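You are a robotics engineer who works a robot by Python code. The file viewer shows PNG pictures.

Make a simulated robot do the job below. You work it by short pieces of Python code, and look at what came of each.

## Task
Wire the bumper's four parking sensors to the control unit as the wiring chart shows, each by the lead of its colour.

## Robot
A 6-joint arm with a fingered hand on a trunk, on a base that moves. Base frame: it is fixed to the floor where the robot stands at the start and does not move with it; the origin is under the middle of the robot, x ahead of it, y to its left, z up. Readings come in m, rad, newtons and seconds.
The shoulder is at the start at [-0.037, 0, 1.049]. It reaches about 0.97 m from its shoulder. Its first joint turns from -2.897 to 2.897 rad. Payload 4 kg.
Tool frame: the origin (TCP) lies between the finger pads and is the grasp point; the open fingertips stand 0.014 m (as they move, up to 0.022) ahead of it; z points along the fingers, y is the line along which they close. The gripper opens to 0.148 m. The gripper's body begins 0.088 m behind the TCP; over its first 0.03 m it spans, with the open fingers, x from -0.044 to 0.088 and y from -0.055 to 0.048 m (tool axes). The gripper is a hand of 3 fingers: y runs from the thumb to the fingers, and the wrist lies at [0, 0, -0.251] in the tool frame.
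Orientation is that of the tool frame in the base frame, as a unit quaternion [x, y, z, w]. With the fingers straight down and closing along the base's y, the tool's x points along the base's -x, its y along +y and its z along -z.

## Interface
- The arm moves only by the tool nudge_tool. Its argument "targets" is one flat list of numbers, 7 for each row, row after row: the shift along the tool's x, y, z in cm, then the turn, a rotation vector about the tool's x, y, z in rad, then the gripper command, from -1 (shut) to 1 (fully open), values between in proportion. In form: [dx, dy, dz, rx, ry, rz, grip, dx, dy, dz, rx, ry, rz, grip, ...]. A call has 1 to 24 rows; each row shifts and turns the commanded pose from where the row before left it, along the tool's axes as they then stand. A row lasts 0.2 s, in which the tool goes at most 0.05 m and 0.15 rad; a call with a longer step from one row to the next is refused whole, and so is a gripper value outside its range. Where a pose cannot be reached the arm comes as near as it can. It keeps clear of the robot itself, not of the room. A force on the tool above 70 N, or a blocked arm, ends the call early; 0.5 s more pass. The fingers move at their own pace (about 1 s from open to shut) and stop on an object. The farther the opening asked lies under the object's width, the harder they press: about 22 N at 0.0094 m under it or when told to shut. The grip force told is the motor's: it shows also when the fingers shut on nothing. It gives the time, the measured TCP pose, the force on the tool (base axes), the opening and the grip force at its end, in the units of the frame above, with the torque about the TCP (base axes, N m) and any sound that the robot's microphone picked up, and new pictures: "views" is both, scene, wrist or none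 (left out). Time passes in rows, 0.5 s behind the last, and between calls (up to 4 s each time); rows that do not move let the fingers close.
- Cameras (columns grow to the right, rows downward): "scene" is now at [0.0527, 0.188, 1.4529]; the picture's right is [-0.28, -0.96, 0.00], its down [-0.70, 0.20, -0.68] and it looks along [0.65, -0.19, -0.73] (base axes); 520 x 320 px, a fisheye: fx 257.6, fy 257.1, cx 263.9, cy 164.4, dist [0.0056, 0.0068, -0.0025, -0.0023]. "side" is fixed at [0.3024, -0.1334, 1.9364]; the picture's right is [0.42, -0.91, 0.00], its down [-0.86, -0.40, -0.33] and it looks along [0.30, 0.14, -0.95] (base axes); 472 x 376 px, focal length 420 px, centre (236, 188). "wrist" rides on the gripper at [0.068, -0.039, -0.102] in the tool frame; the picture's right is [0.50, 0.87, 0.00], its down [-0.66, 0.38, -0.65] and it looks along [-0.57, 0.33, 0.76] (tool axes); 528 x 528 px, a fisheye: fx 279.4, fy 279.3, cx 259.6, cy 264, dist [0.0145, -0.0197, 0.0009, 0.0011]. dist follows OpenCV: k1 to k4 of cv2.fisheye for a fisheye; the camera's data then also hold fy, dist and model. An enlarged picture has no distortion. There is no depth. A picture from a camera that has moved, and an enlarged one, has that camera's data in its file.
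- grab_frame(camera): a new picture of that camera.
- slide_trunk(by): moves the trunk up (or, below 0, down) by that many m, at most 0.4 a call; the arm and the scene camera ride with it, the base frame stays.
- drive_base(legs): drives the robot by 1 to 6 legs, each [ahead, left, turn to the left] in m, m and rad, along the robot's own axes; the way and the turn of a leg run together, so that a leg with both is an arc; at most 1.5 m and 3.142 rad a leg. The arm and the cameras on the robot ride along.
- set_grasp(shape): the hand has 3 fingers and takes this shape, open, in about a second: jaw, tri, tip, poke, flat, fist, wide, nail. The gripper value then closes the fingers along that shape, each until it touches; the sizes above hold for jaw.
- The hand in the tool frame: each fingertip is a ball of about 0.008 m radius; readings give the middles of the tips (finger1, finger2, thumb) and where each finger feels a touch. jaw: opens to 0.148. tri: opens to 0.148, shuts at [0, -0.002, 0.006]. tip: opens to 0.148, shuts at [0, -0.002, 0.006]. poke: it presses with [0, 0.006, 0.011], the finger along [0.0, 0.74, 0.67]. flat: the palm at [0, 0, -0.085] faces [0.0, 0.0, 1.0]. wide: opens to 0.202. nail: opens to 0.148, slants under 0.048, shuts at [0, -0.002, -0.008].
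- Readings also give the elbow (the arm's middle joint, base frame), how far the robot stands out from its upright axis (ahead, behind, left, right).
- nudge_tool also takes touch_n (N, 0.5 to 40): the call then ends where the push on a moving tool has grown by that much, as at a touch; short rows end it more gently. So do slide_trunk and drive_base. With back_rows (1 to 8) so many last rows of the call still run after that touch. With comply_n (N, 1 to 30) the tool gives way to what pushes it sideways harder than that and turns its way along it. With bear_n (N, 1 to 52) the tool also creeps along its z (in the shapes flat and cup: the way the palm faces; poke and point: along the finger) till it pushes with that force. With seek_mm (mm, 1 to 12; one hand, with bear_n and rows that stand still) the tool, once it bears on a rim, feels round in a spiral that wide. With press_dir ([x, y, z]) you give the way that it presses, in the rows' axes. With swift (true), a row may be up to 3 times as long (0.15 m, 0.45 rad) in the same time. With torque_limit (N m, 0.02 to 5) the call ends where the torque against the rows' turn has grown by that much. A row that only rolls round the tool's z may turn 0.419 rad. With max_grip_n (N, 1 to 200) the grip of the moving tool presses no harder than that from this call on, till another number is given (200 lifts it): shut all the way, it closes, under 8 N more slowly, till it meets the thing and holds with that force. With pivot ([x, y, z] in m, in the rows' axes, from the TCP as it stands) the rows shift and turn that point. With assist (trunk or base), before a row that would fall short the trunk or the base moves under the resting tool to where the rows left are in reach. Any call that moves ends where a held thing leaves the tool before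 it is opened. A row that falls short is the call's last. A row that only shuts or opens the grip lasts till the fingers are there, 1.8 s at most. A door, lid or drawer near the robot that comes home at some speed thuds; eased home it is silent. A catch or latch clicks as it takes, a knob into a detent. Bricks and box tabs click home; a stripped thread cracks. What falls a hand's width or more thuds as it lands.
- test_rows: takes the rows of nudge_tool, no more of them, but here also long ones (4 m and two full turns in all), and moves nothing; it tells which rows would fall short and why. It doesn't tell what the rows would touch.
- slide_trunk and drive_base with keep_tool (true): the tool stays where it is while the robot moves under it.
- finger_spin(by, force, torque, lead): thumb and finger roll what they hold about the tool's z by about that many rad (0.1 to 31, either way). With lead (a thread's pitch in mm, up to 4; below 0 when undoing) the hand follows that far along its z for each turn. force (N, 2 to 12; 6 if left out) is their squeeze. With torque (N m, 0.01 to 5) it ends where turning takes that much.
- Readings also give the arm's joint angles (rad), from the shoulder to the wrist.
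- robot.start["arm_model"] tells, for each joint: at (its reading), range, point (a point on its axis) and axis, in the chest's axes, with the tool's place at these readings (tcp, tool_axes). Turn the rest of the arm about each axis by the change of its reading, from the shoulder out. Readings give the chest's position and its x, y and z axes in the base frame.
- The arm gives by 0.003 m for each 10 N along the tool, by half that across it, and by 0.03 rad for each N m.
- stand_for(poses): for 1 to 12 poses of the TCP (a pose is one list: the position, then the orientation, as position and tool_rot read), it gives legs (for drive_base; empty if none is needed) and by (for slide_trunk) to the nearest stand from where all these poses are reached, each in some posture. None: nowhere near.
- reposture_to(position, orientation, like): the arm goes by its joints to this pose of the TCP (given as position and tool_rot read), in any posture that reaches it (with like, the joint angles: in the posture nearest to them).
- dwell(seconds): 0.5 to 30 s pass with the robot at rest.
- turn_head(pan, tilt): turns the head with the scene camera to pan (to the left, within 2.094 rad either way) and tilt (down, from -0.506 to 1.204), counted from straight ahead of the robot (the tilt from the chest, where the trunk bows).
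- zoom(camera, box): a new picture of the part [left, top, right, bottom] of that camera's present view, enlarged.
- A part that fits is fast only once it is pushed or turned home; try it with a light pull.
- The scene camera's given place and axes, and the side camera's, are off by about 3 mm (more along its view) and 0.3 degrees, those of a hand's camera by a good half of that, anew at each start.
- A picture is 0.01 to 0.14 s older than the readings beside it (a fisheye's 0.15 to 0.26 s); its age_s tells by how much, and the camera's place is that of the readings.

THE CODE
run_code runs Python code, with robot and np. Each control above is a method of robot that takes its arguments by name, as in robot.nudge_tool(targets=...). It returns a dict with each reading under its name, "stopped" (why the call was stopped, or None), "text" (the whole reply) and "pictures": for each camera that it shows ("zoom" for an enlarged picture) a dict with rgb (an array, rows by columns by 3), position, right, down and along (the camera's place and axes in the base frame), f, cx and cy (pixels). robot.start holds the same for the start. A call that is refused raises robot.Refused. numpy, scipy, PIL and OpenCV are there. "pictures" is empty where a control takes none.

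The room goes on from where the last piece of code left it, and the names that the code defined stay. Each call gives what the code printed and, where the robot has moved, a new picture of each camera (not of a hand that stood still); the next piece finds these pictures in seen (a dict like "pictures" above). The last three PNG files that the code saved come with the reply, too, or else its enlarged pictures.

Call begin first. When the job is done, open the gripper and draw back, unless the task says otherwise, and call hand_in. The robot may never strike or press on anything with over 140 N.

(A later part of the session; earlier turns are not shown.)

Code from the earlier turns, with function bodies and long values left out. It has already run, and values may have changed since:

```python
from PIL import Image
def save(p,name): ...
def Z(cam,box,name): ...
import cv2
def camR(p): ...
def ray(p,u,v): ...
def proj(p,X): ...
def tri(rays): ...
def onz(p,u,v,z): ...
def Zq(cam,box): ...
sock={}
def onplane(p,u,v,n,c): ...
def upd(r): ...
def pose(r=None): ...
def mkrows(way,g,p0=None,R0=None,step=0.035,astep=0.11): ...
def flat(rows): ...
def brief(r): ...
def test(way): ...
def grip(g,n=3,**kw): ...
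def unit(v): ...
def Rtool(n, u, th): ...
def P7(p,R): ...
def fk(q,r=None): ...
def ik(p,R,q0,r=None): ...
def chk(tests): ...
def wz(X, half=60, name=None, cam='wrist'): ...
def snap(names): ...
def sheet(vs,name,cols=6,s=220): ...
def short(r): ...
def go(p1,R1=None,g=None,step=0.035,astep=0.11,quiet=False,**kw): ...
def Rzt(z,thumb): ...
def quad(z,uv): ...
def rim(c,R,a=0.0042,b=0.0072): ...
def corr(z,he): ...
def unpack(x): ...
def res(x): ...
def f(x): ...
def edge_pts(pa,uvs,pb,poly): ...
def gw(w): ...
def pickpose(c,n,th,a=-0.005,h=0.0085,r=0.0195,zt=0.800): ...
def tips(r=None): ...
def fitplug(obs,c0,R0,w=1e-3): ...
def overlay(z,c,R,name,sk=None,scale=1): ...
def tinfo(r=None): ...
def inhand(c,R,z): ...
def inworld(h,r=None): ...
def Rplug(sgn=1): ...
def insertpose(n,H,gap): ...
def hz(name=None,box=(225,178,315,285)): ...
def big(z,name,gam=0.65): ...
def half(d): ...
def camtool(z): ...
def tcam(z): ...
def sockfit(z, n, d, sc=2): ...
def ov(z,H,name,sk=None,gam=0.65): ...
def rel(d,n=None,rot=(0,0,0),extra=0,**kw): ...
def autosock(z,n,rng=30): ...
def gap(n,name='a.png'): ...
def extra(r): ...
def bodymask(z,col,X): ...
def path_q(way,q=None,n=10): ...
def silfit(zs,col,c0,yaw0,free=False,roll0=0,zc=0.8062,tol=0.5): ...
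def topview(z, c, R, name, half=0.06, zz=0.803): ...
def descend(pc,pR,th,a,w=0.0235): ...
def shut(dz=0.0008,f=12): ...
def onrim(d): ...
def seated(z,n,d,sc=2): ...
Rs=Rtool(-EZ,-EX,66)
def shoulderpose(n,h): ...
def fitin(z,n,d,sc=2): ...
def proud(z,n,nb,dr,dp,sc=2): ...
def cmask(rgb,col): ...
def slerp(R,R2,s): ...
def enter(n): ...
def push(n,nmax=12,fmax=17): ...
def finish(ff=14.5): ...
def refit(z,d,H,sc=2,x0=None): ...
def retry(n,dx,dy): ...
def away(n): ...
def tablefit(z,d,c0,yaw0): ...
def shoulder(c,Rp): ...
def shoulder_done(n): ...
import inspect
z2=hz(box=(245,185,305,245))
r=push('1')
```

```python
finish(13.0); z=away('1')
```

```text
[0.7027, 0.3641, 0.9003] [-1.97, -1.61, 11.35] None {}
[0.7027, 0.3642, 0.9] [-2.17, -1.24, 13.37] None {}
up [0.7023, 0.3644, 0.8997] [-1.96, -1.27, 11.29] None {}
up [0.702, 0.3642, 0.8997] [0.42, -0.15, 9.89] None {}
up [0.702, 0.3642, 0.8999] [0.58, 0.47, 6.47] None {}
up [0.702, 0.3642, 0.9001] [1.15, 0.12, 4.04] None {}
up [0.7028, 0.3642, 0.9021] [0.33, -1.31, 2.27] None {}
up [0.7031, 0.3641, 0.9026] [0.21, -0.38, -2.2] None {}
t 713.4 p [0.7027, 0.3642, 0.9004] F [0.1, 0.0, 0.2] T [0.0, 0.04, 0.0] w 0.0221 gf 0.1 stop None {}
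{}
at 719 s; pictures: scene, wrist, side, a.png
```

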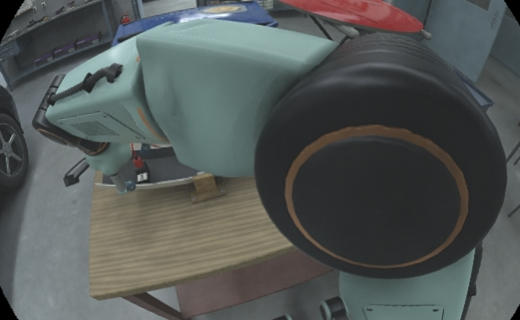

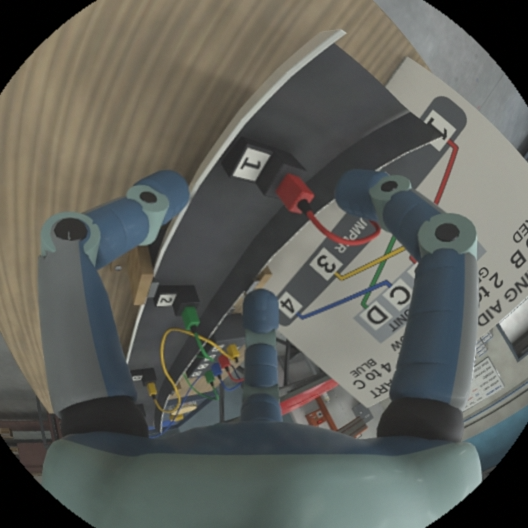

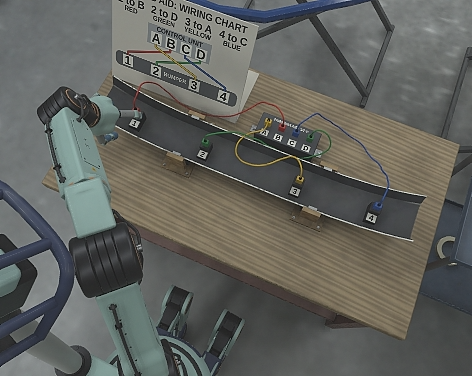

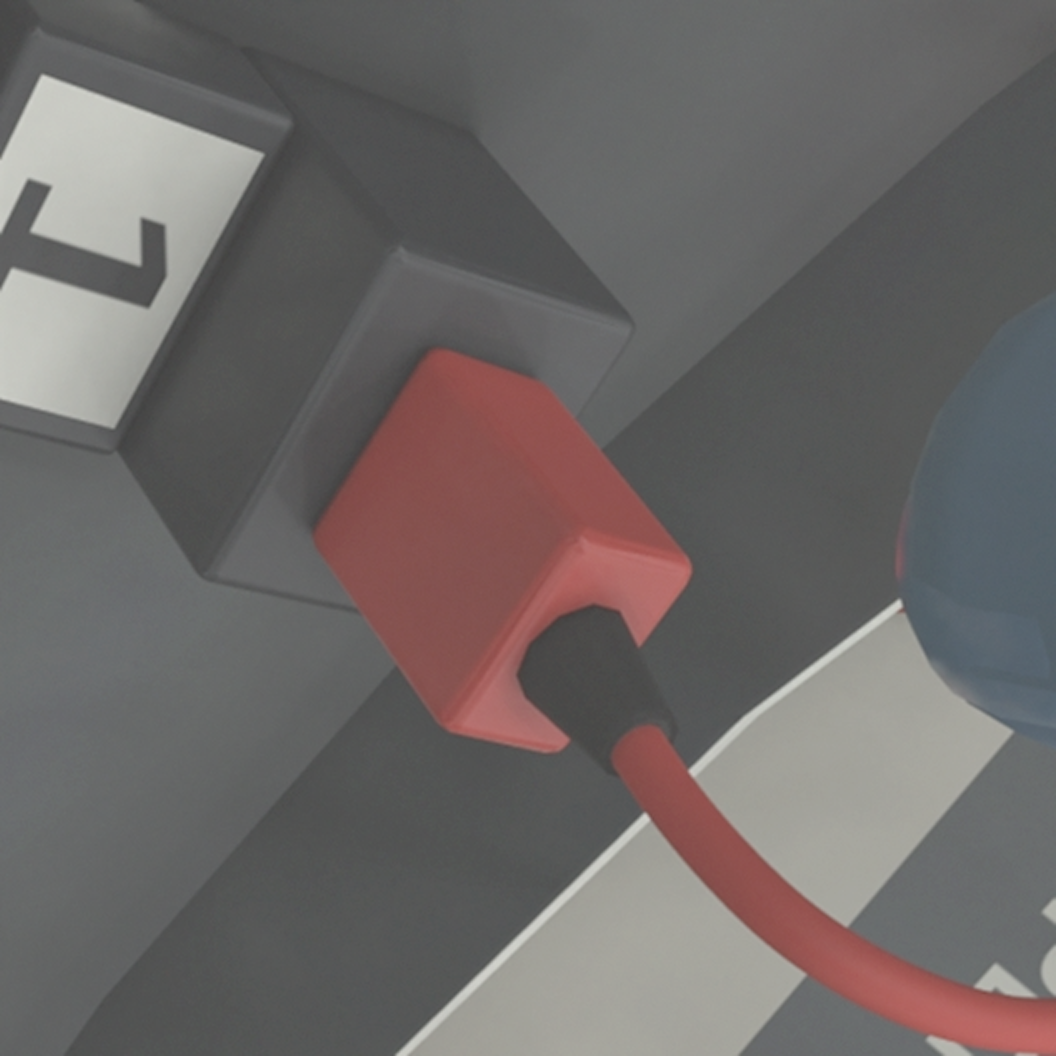

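```python
p,R=pose(); print(p,R)
r=go(p+[-0.02,-0.02,0.06],R,step=0.02,quiet=True); brief(r)
r=go(np.array([0.70,0.0,1.0]),R,step=0.03,quiet=True); brief(r)
zz=wz((sock['B']+sock['C'])/2+[0,0,0.015],80); big(zz,'a.png')
zz=wz(sock['2']+[0,0,0.012],35); big(zz,'b.png')
zz=wz(sock['3']+[0,0,0.012],35); big(zz,'c.png')
```

```text
[0.652  0.3644 0.9561] [[ 0.0073  0.8931  0.4499]
 [ 1.     -0.0092  0.0022]
 [ 0.0061  0.4499 -0.8931]]
t 720.0 p [0.6322, 0.3457, 1.0153] F [0.9, 0.7, -0.6] T [-0.03, -0.01, 0.0] w 0.0737 gf 0.0 stop None {}
t 722.8 p [0.6984, -0.0027, 1.0032] F [0.3, -1.0, -0.2] T [0.02, -0.03, 0.0] w 0.0737 gf 0.0 stop None {}
at 723 s; pictures: scene, wrist, side, a.png, b.png, c.png
```

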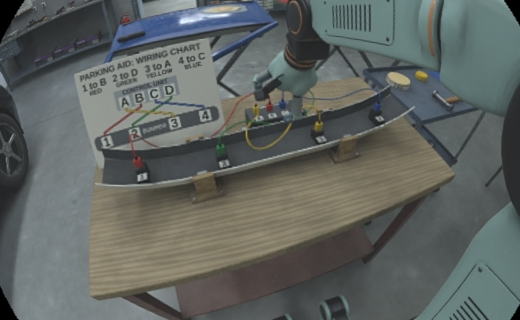

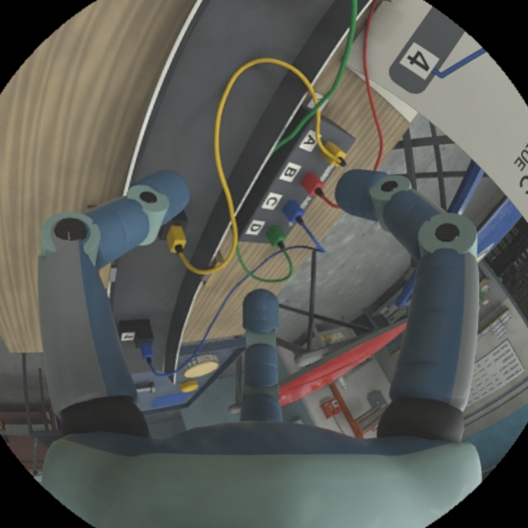

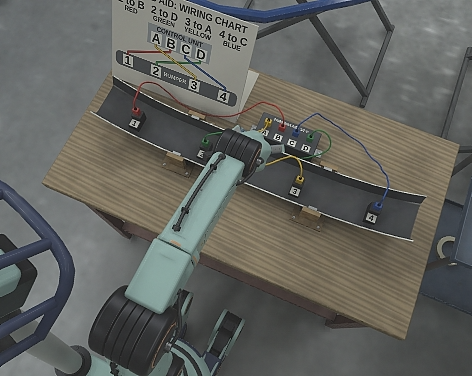

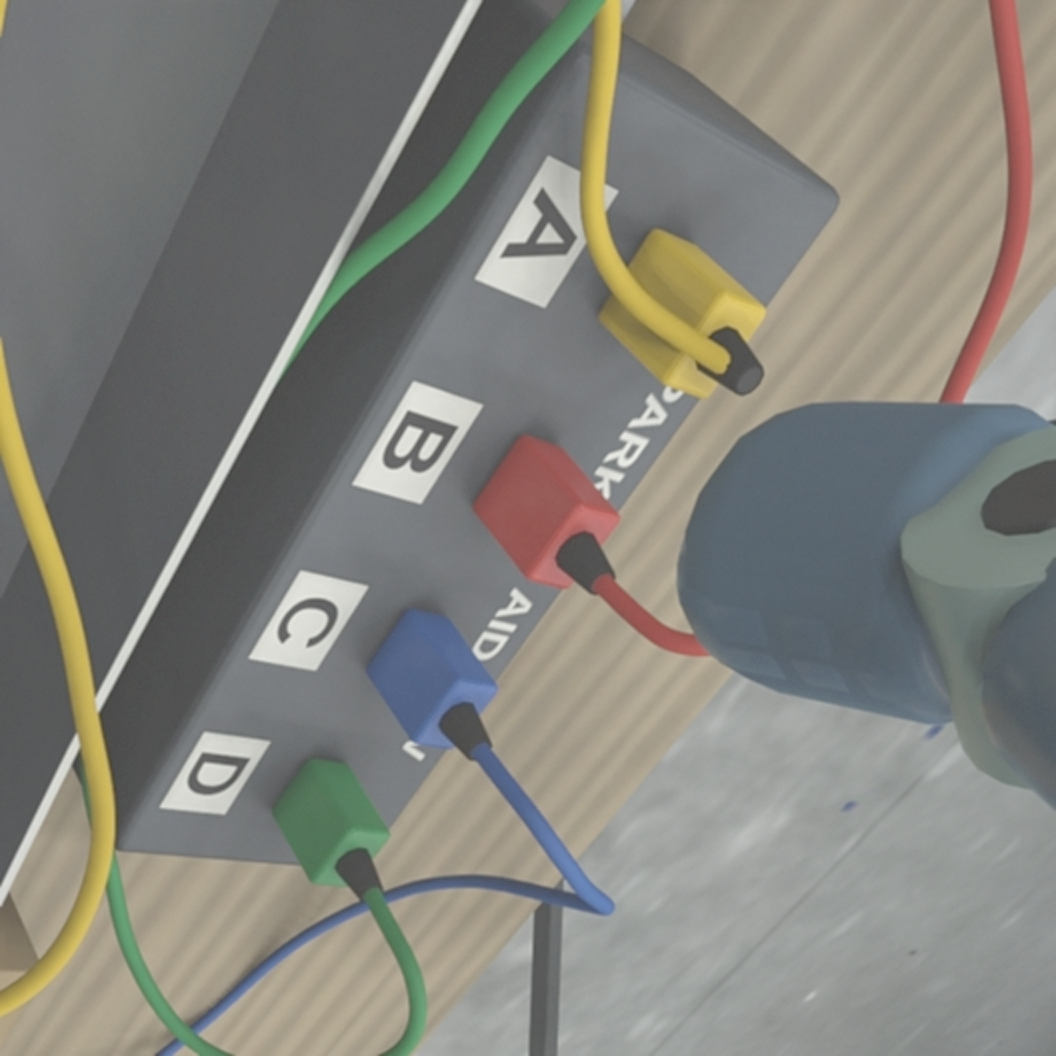

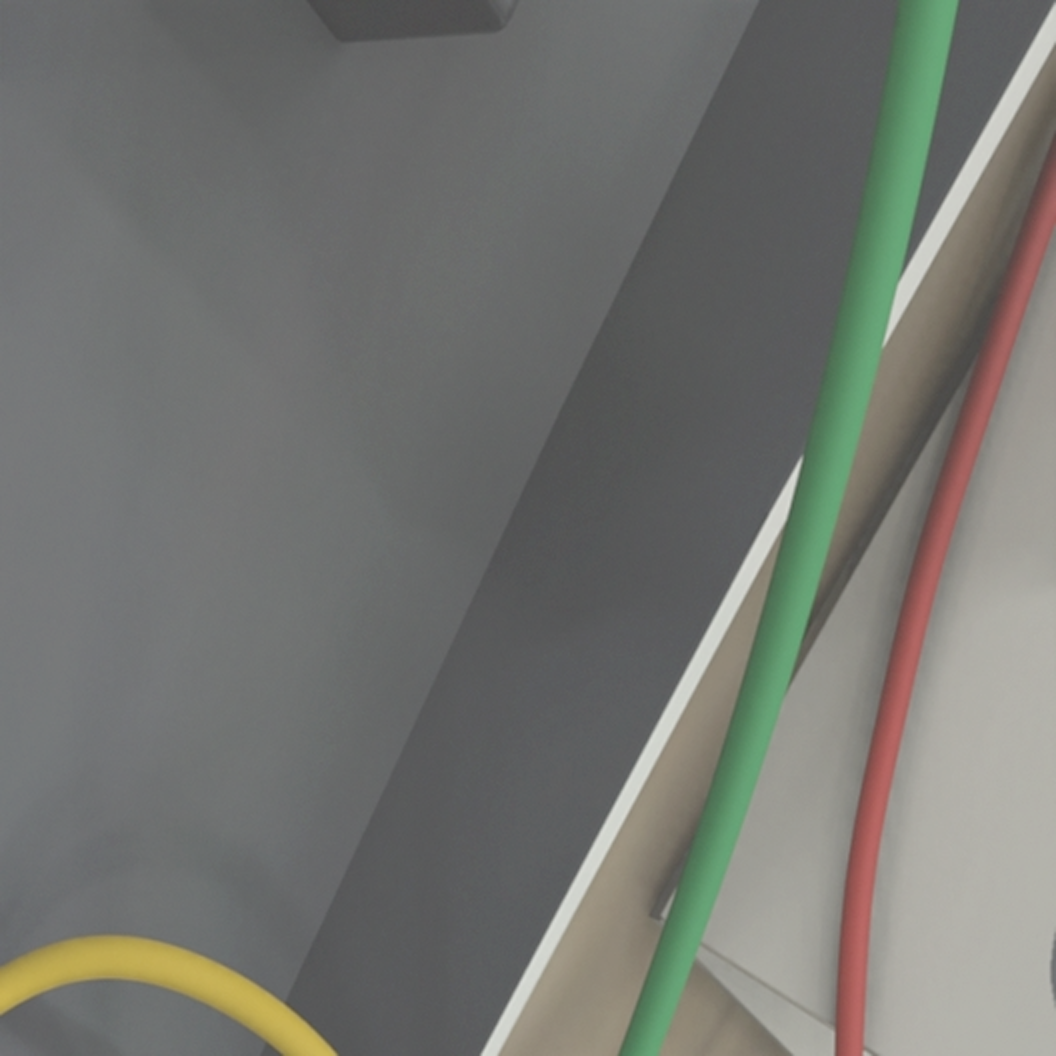

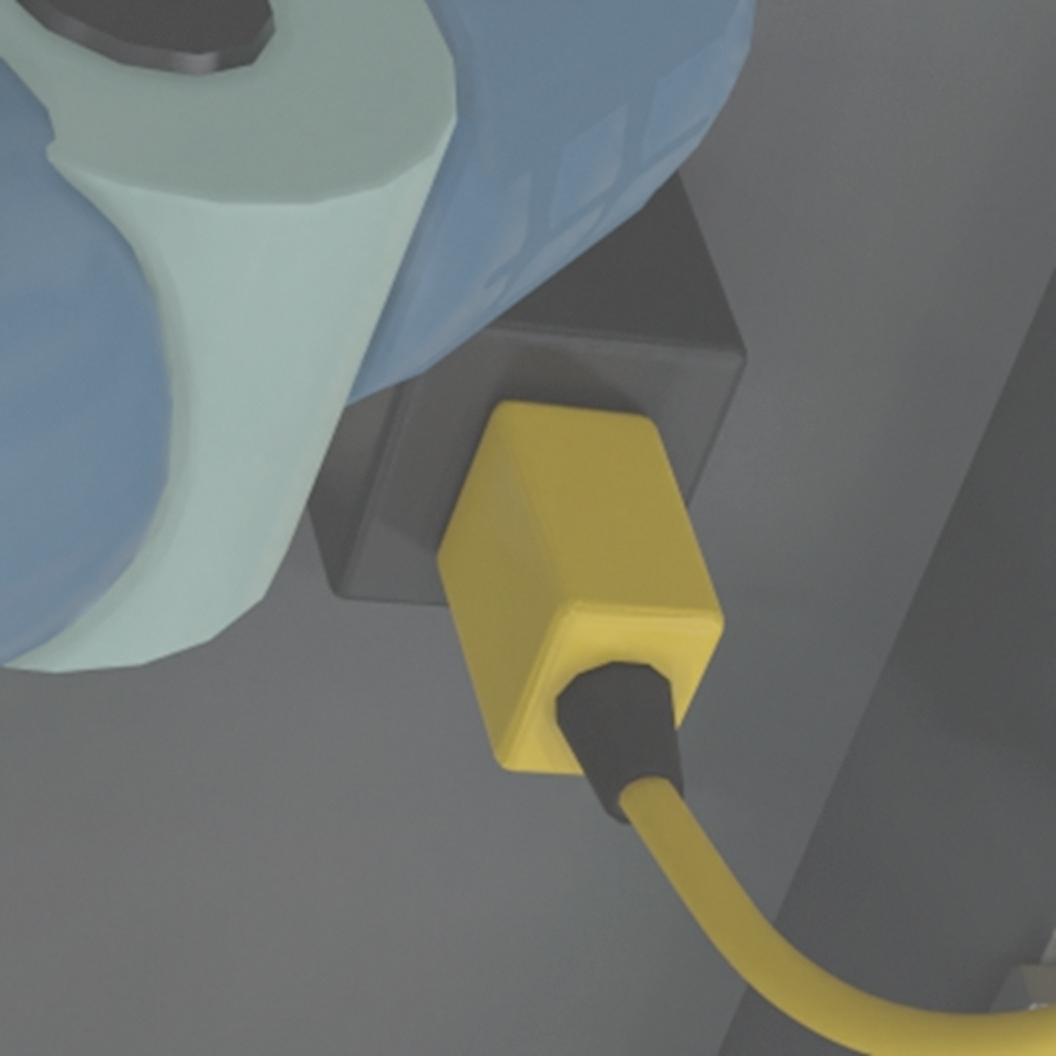

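```python
zw=wz(sock['A']+[-0.02,0,0.03],70); big(zw,'a.png')
r=go(np.array([0.62,-0.18,1.02]),R,step=0.03,quiet=True); brief(r)
zs_=wz(sock['A']+[-0.03,-0.02,0.03],35,cam='side'); big(zs_,'b.png')
zc=wz(sock['A']+[-0.03,-0.02,0.03],28,cam='scene'); big(zc,'c.png')
```

```text
t 724.6 p [0.6209, -0.1813, 1.0201] F [-0.1, 0.3, -0.3] T [0.04, 0.02, -0.03] w 0.0738 gf 0.0 stop None {}
at 725 s; pictures: scene, wrist, side, a.png, b.png, c.png
```

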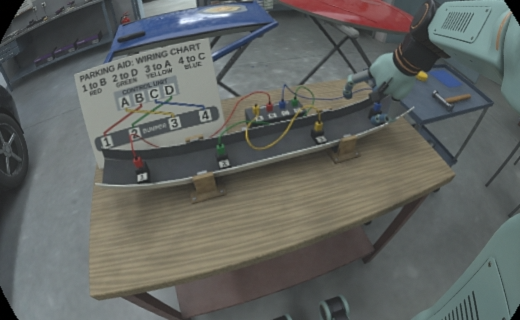

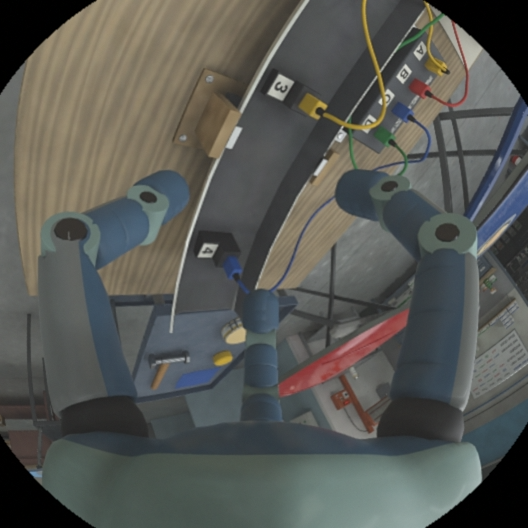

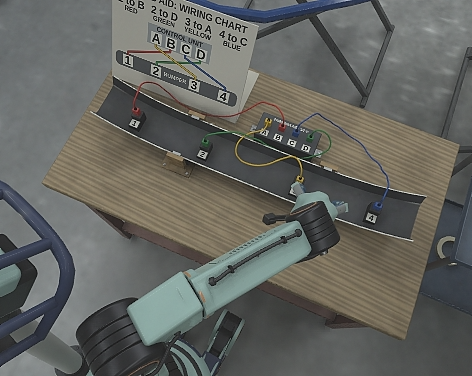

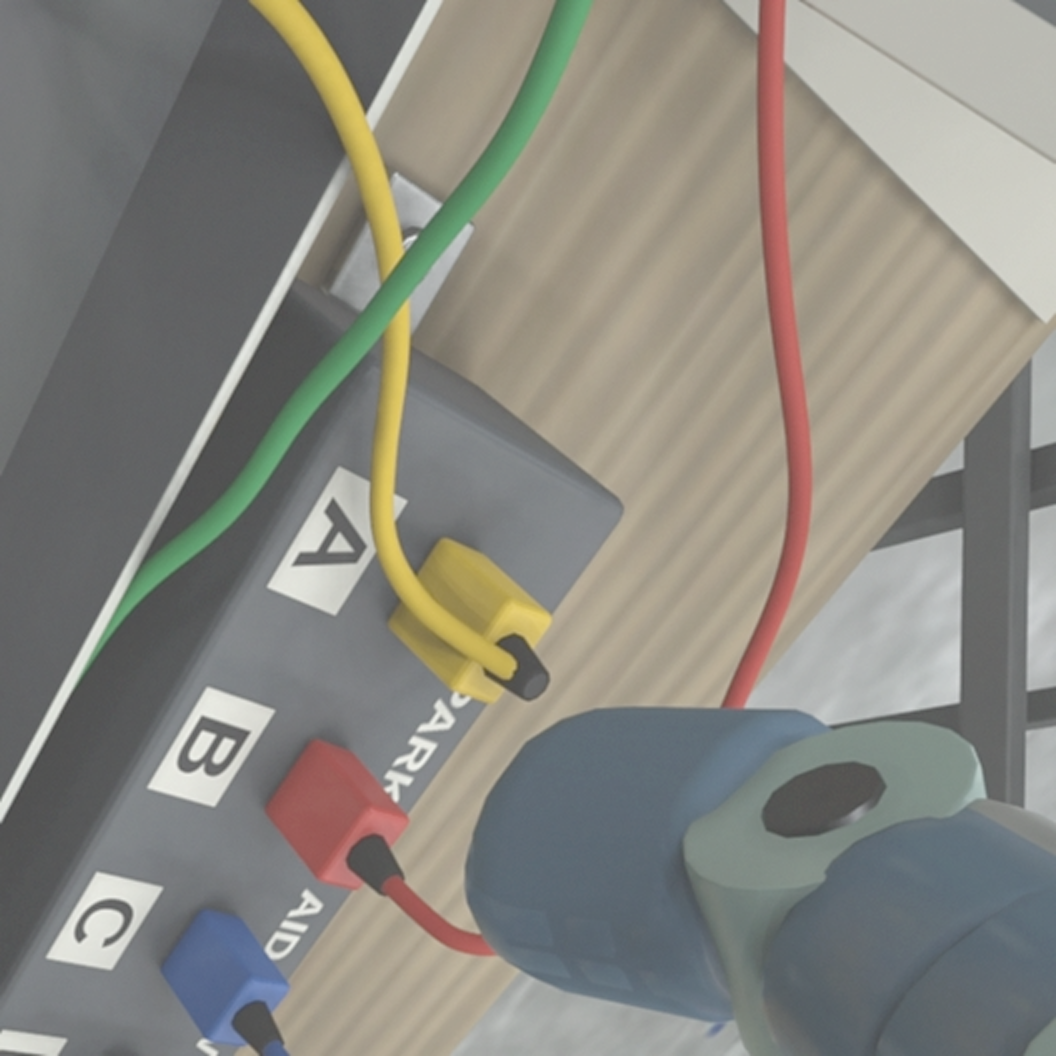

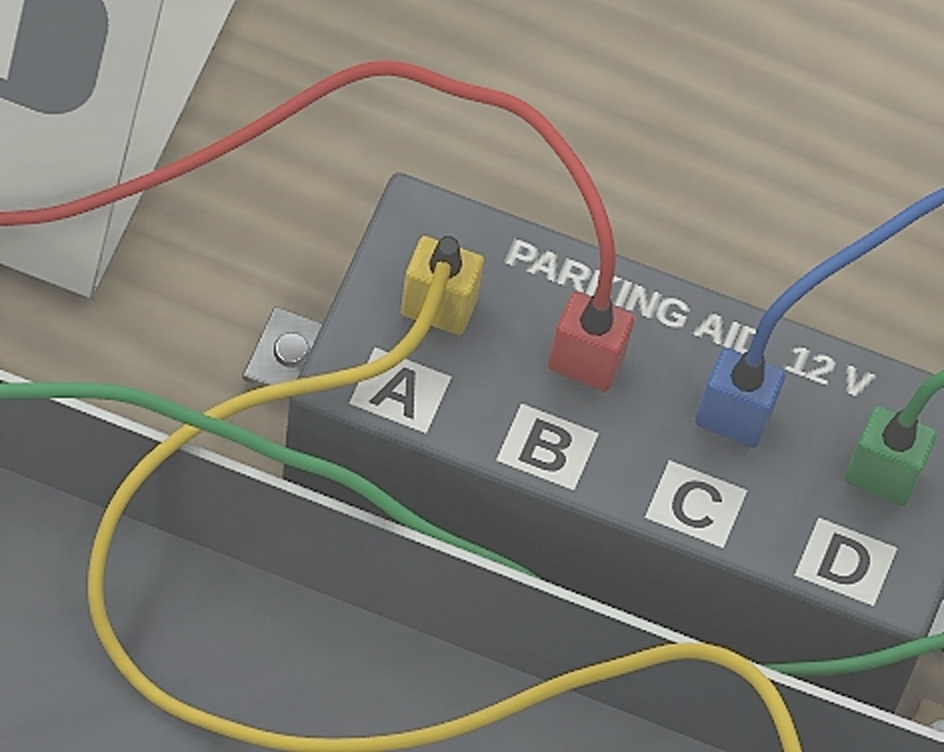

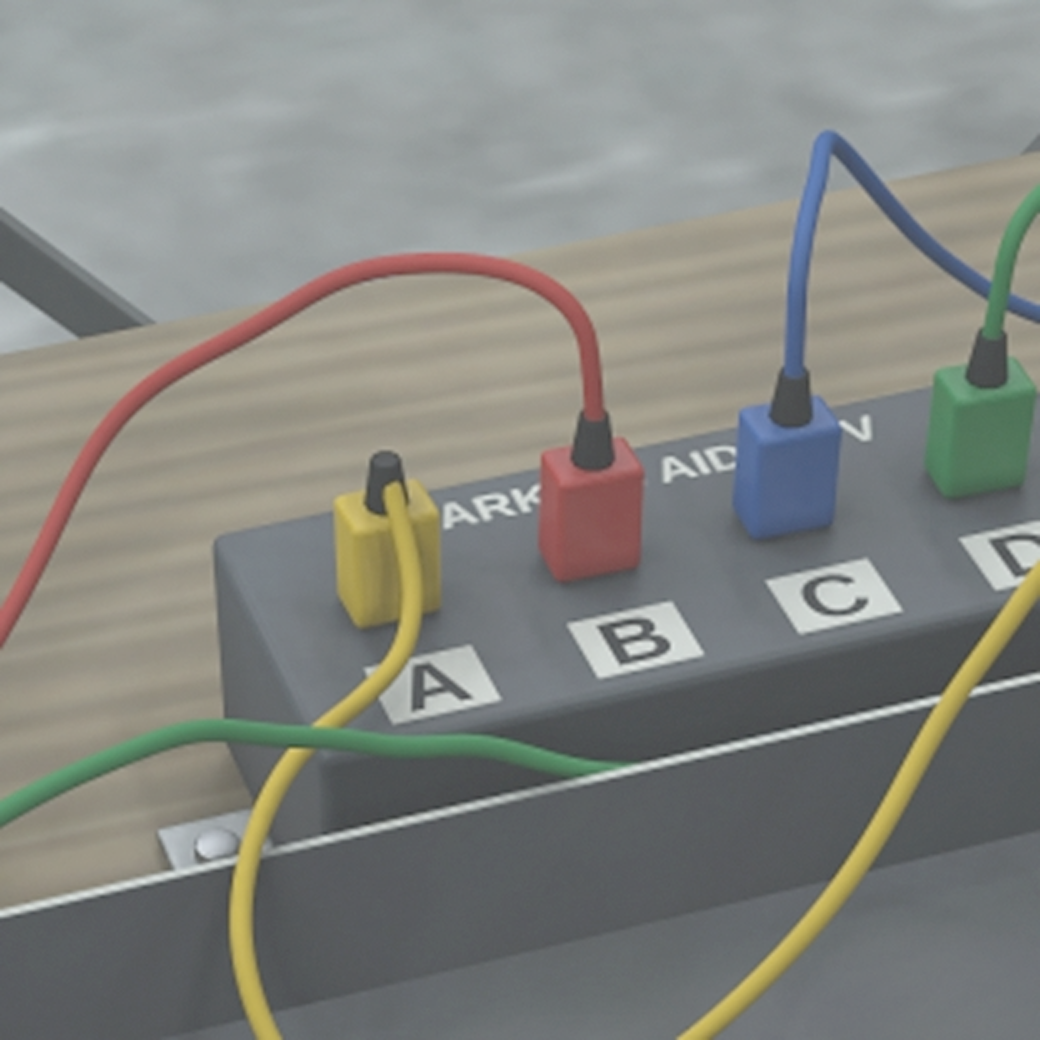

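```python
def ray_(z,u,v):
    d=np.array(z['right'])*(u-z['cx'])/z['f']+np.array(z['down'])*(v-z['cy'])/z['f']+np.array(z['along']); return np.array(z['position']),d/np.linalg.norm(d)
def pr_(z,X):
    d=np.array(X)-np.array(z['position']); a=d@np.array(z['along']); return np.array([z['cx']+z['f']*(d@np.array(z['right']))/a, z['cy']+z['f']*(d@np.array(z['down']))/a])
bt=sock['A']+[0,0,0.033]
for zz,o in ((zw,(533,682)),(zs_,(449,243)),(zc,(385,458))): print(pr_(zz,bt)*2,o)
offw=np.array((533,682))/2-pr_(zw,bt); offs=np.array((449,243))/2-pr_(zs_,bt); offc=np.array((385,458))/2-pr_(zc,bt)
def dens(P):
    P=np.array(P,float)/2; return np.vstack([np.linspace(P[i],P[i+1],30) for i in range(len(P)-1)])
Sc=dens([(395,490),(408,560),(411,610),(404,650),(375,690),(320,730),(280,780),(250,860),(240,920)])-offc
Ss=dens([(445,270),(432,310),(400,355),(350,375),(290,390),(230,405),(190,430),(130,480)])-offs
for uv in [(510,668),(475,648),(440,622),(400,575),(383,520),(385,450),(397,370),(398,290)]:
    o,d=ray_(zw,*(np.array(uv)/2-offw)); best=None
    for t in np.arange(0.12,0.35,0.0005):
        X=o+d*t; e1=np.min(np.linalg.norm(Sc-pr_(zc,X),axis=1)); e2=np.min(np.linalg.norm(Ss-pr_(zs_,X),axis=1))
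        if best is None or e1**2+e2**2<best[0]: best=(e1**2+e2**2,X,e1,e2)
    print(uv,best[1].round(4),round(best[2],1),round(best[3],1))
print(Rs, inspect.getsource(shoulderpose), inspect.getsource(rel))
```

```text
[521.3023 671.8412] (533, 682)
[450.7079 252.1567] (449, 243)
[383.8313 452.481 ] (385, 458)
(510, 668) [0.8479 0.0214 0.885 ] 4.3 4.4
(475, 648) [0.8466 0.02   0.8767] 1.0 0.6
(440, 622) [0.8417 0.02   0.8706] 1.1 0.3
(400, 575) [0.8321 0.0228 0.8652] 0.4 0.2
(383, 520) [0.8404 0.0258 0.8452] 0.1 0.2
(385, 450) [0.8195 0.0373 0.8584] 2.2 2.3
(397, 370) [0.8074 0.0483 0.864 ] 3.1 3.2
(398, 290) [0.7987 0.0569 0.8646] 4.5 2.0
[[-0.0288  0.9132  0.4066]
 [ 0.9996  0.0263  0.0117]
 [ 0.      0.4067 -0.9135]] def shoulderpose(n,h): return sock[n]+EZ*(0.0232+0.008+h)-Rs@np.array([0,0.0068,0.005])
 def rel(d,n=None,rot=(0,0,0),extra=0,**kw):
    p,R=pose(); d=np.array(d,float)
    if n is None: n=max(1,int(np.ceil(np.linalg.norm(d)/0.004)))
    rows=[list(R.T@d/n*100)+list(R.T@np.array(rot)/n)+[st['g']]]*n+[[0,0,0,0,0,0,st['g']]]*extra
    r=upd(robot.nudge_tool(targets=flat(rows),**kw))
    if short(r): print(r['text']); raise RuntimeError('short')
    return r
at 725 s; pictures: none, as the robot has not moved
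```

```python
r=go(np.array([0.56,-0.25,1.10]),R,step=0.03,quiet=True); brief(r)
r=grip(1.0,n=4); brief(r)
r=upd(robot.dwell(seconds=5)); brief(r); print(r.get('heard'))
ims=[]
for n in '1234':
    zz=wz(sock[n]+[0,0,0.012],22,cam='scene'); ims.append(cv2.resize((255*(np.asarray(zz['rgb'])/255.)**0.7).astype(np.uint8),(520,520)))
Image.fromarray(np.vstack([np.hstack(ims[:2]),np.hstack(ims[2:])])).save('a.png')
zz=robot.zoom(camera='side',box=[95,0,435,270])['pictures']['zoom']; big(zz,'b.png',0.8)
zz=robot.zoom(camera='scene',box=[65,25,325,185])['pictures']['zoom']; big(zz,'c.png',0.8)
```

```text
t 726.1 p [0.5595, -0.2497, 1.0998] F [-0.2, 0.3, 0.6] T [0.02, 0.02, 0.01] w 0.0738 gf 0.1 stop None {}
t 727.8 p [0.5596, -0.2497, 1.0994] F [-0.4, 0.0, -0.2] T [0.04, -0.02, 0.0] w 0.1472 gf 0.1 stop None {}
t 732.8 p [0.5596, -0.2497, 1.0994] F [0.3, 0.5, -0.2] T [0.01, -0.02, 0.01] w 0.1472 gf 0.0 stop None {}
None
at 733 s; pictures: scene, wrist, side, a.png, b.png, c.png
```

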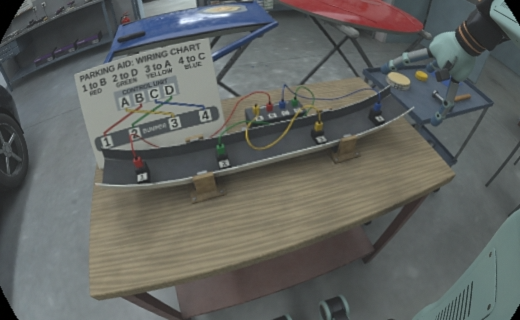

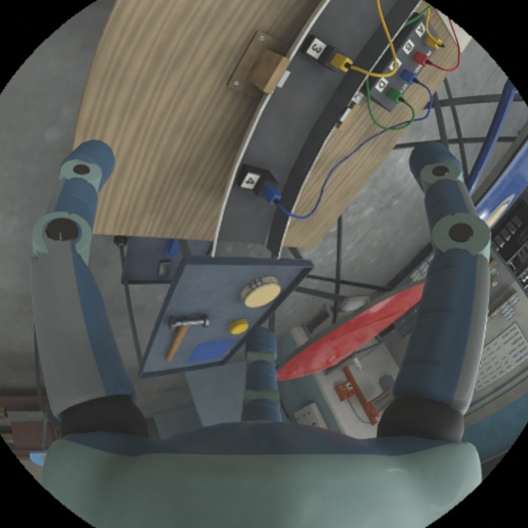

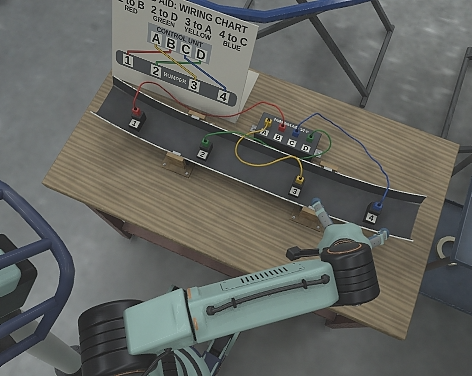

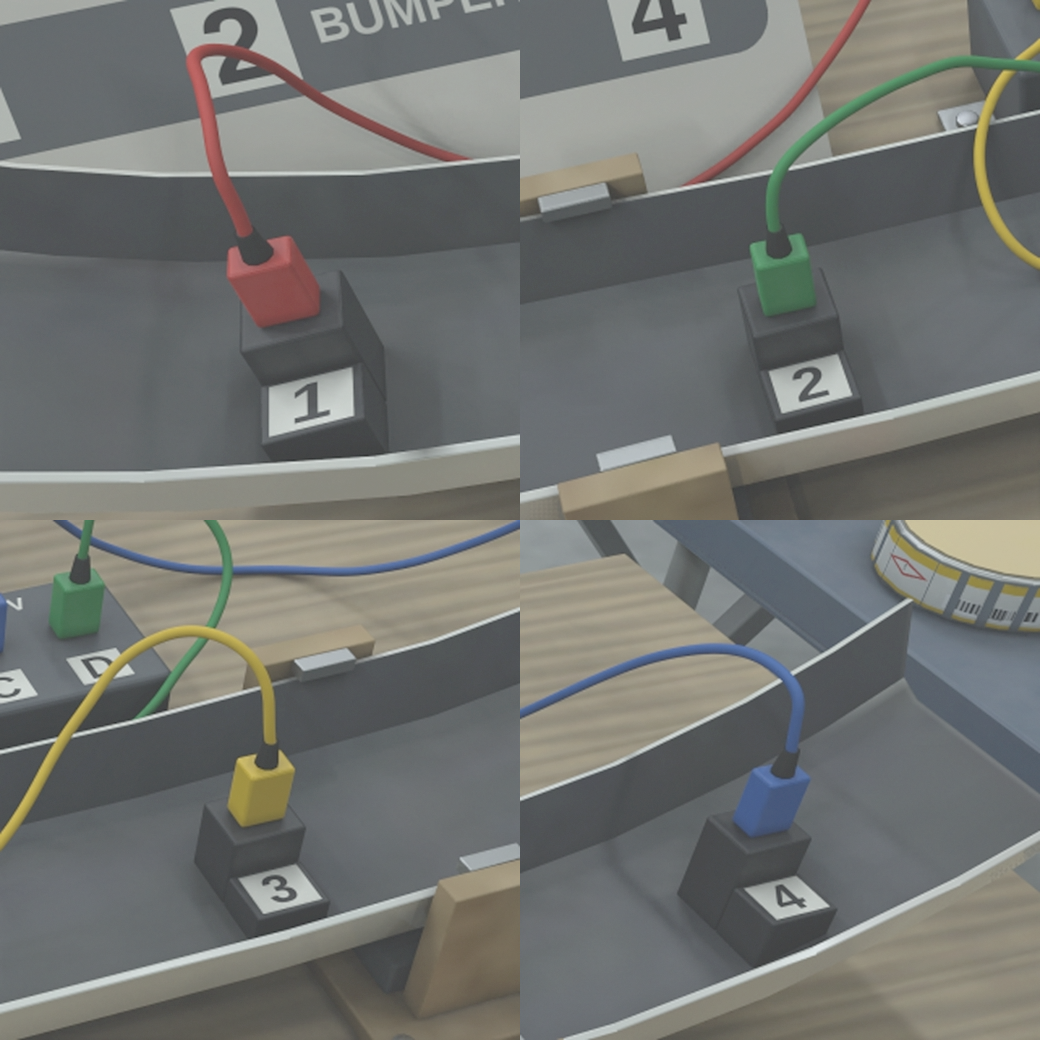

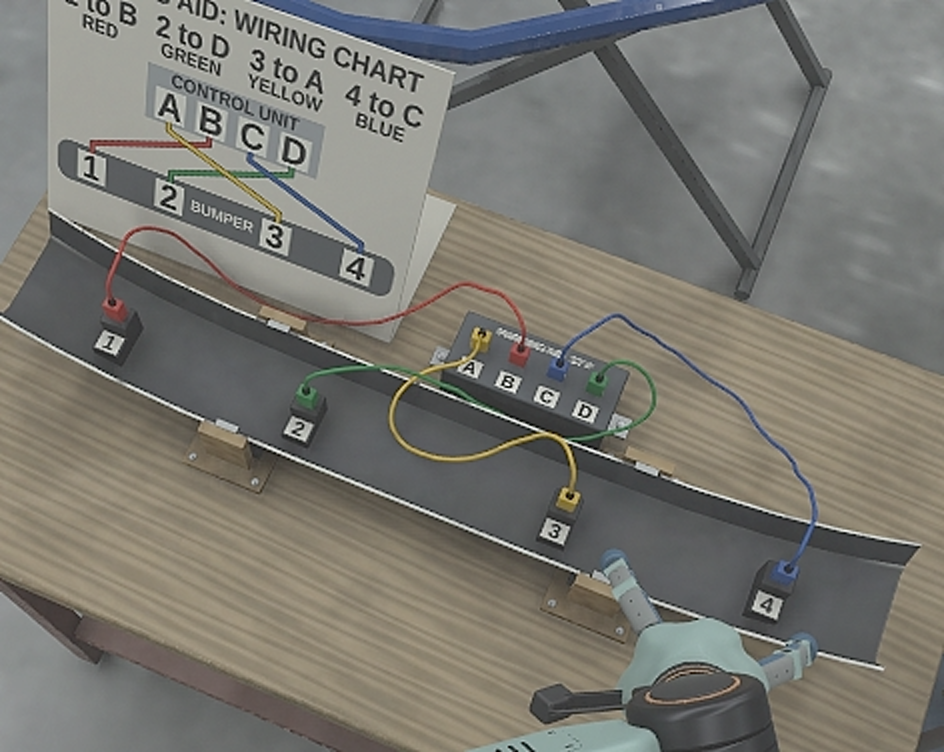

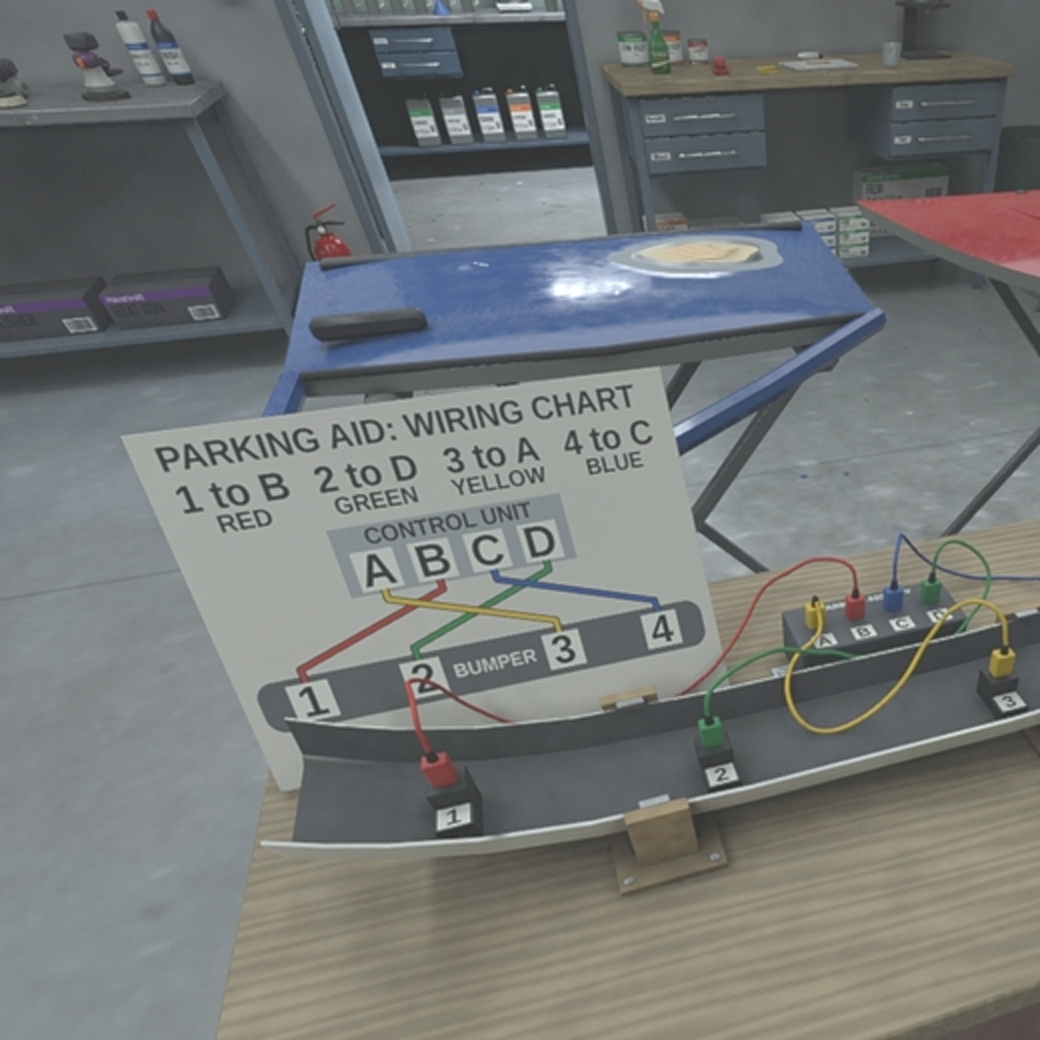

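Request:
hand_in()

```text
Handed in.
```

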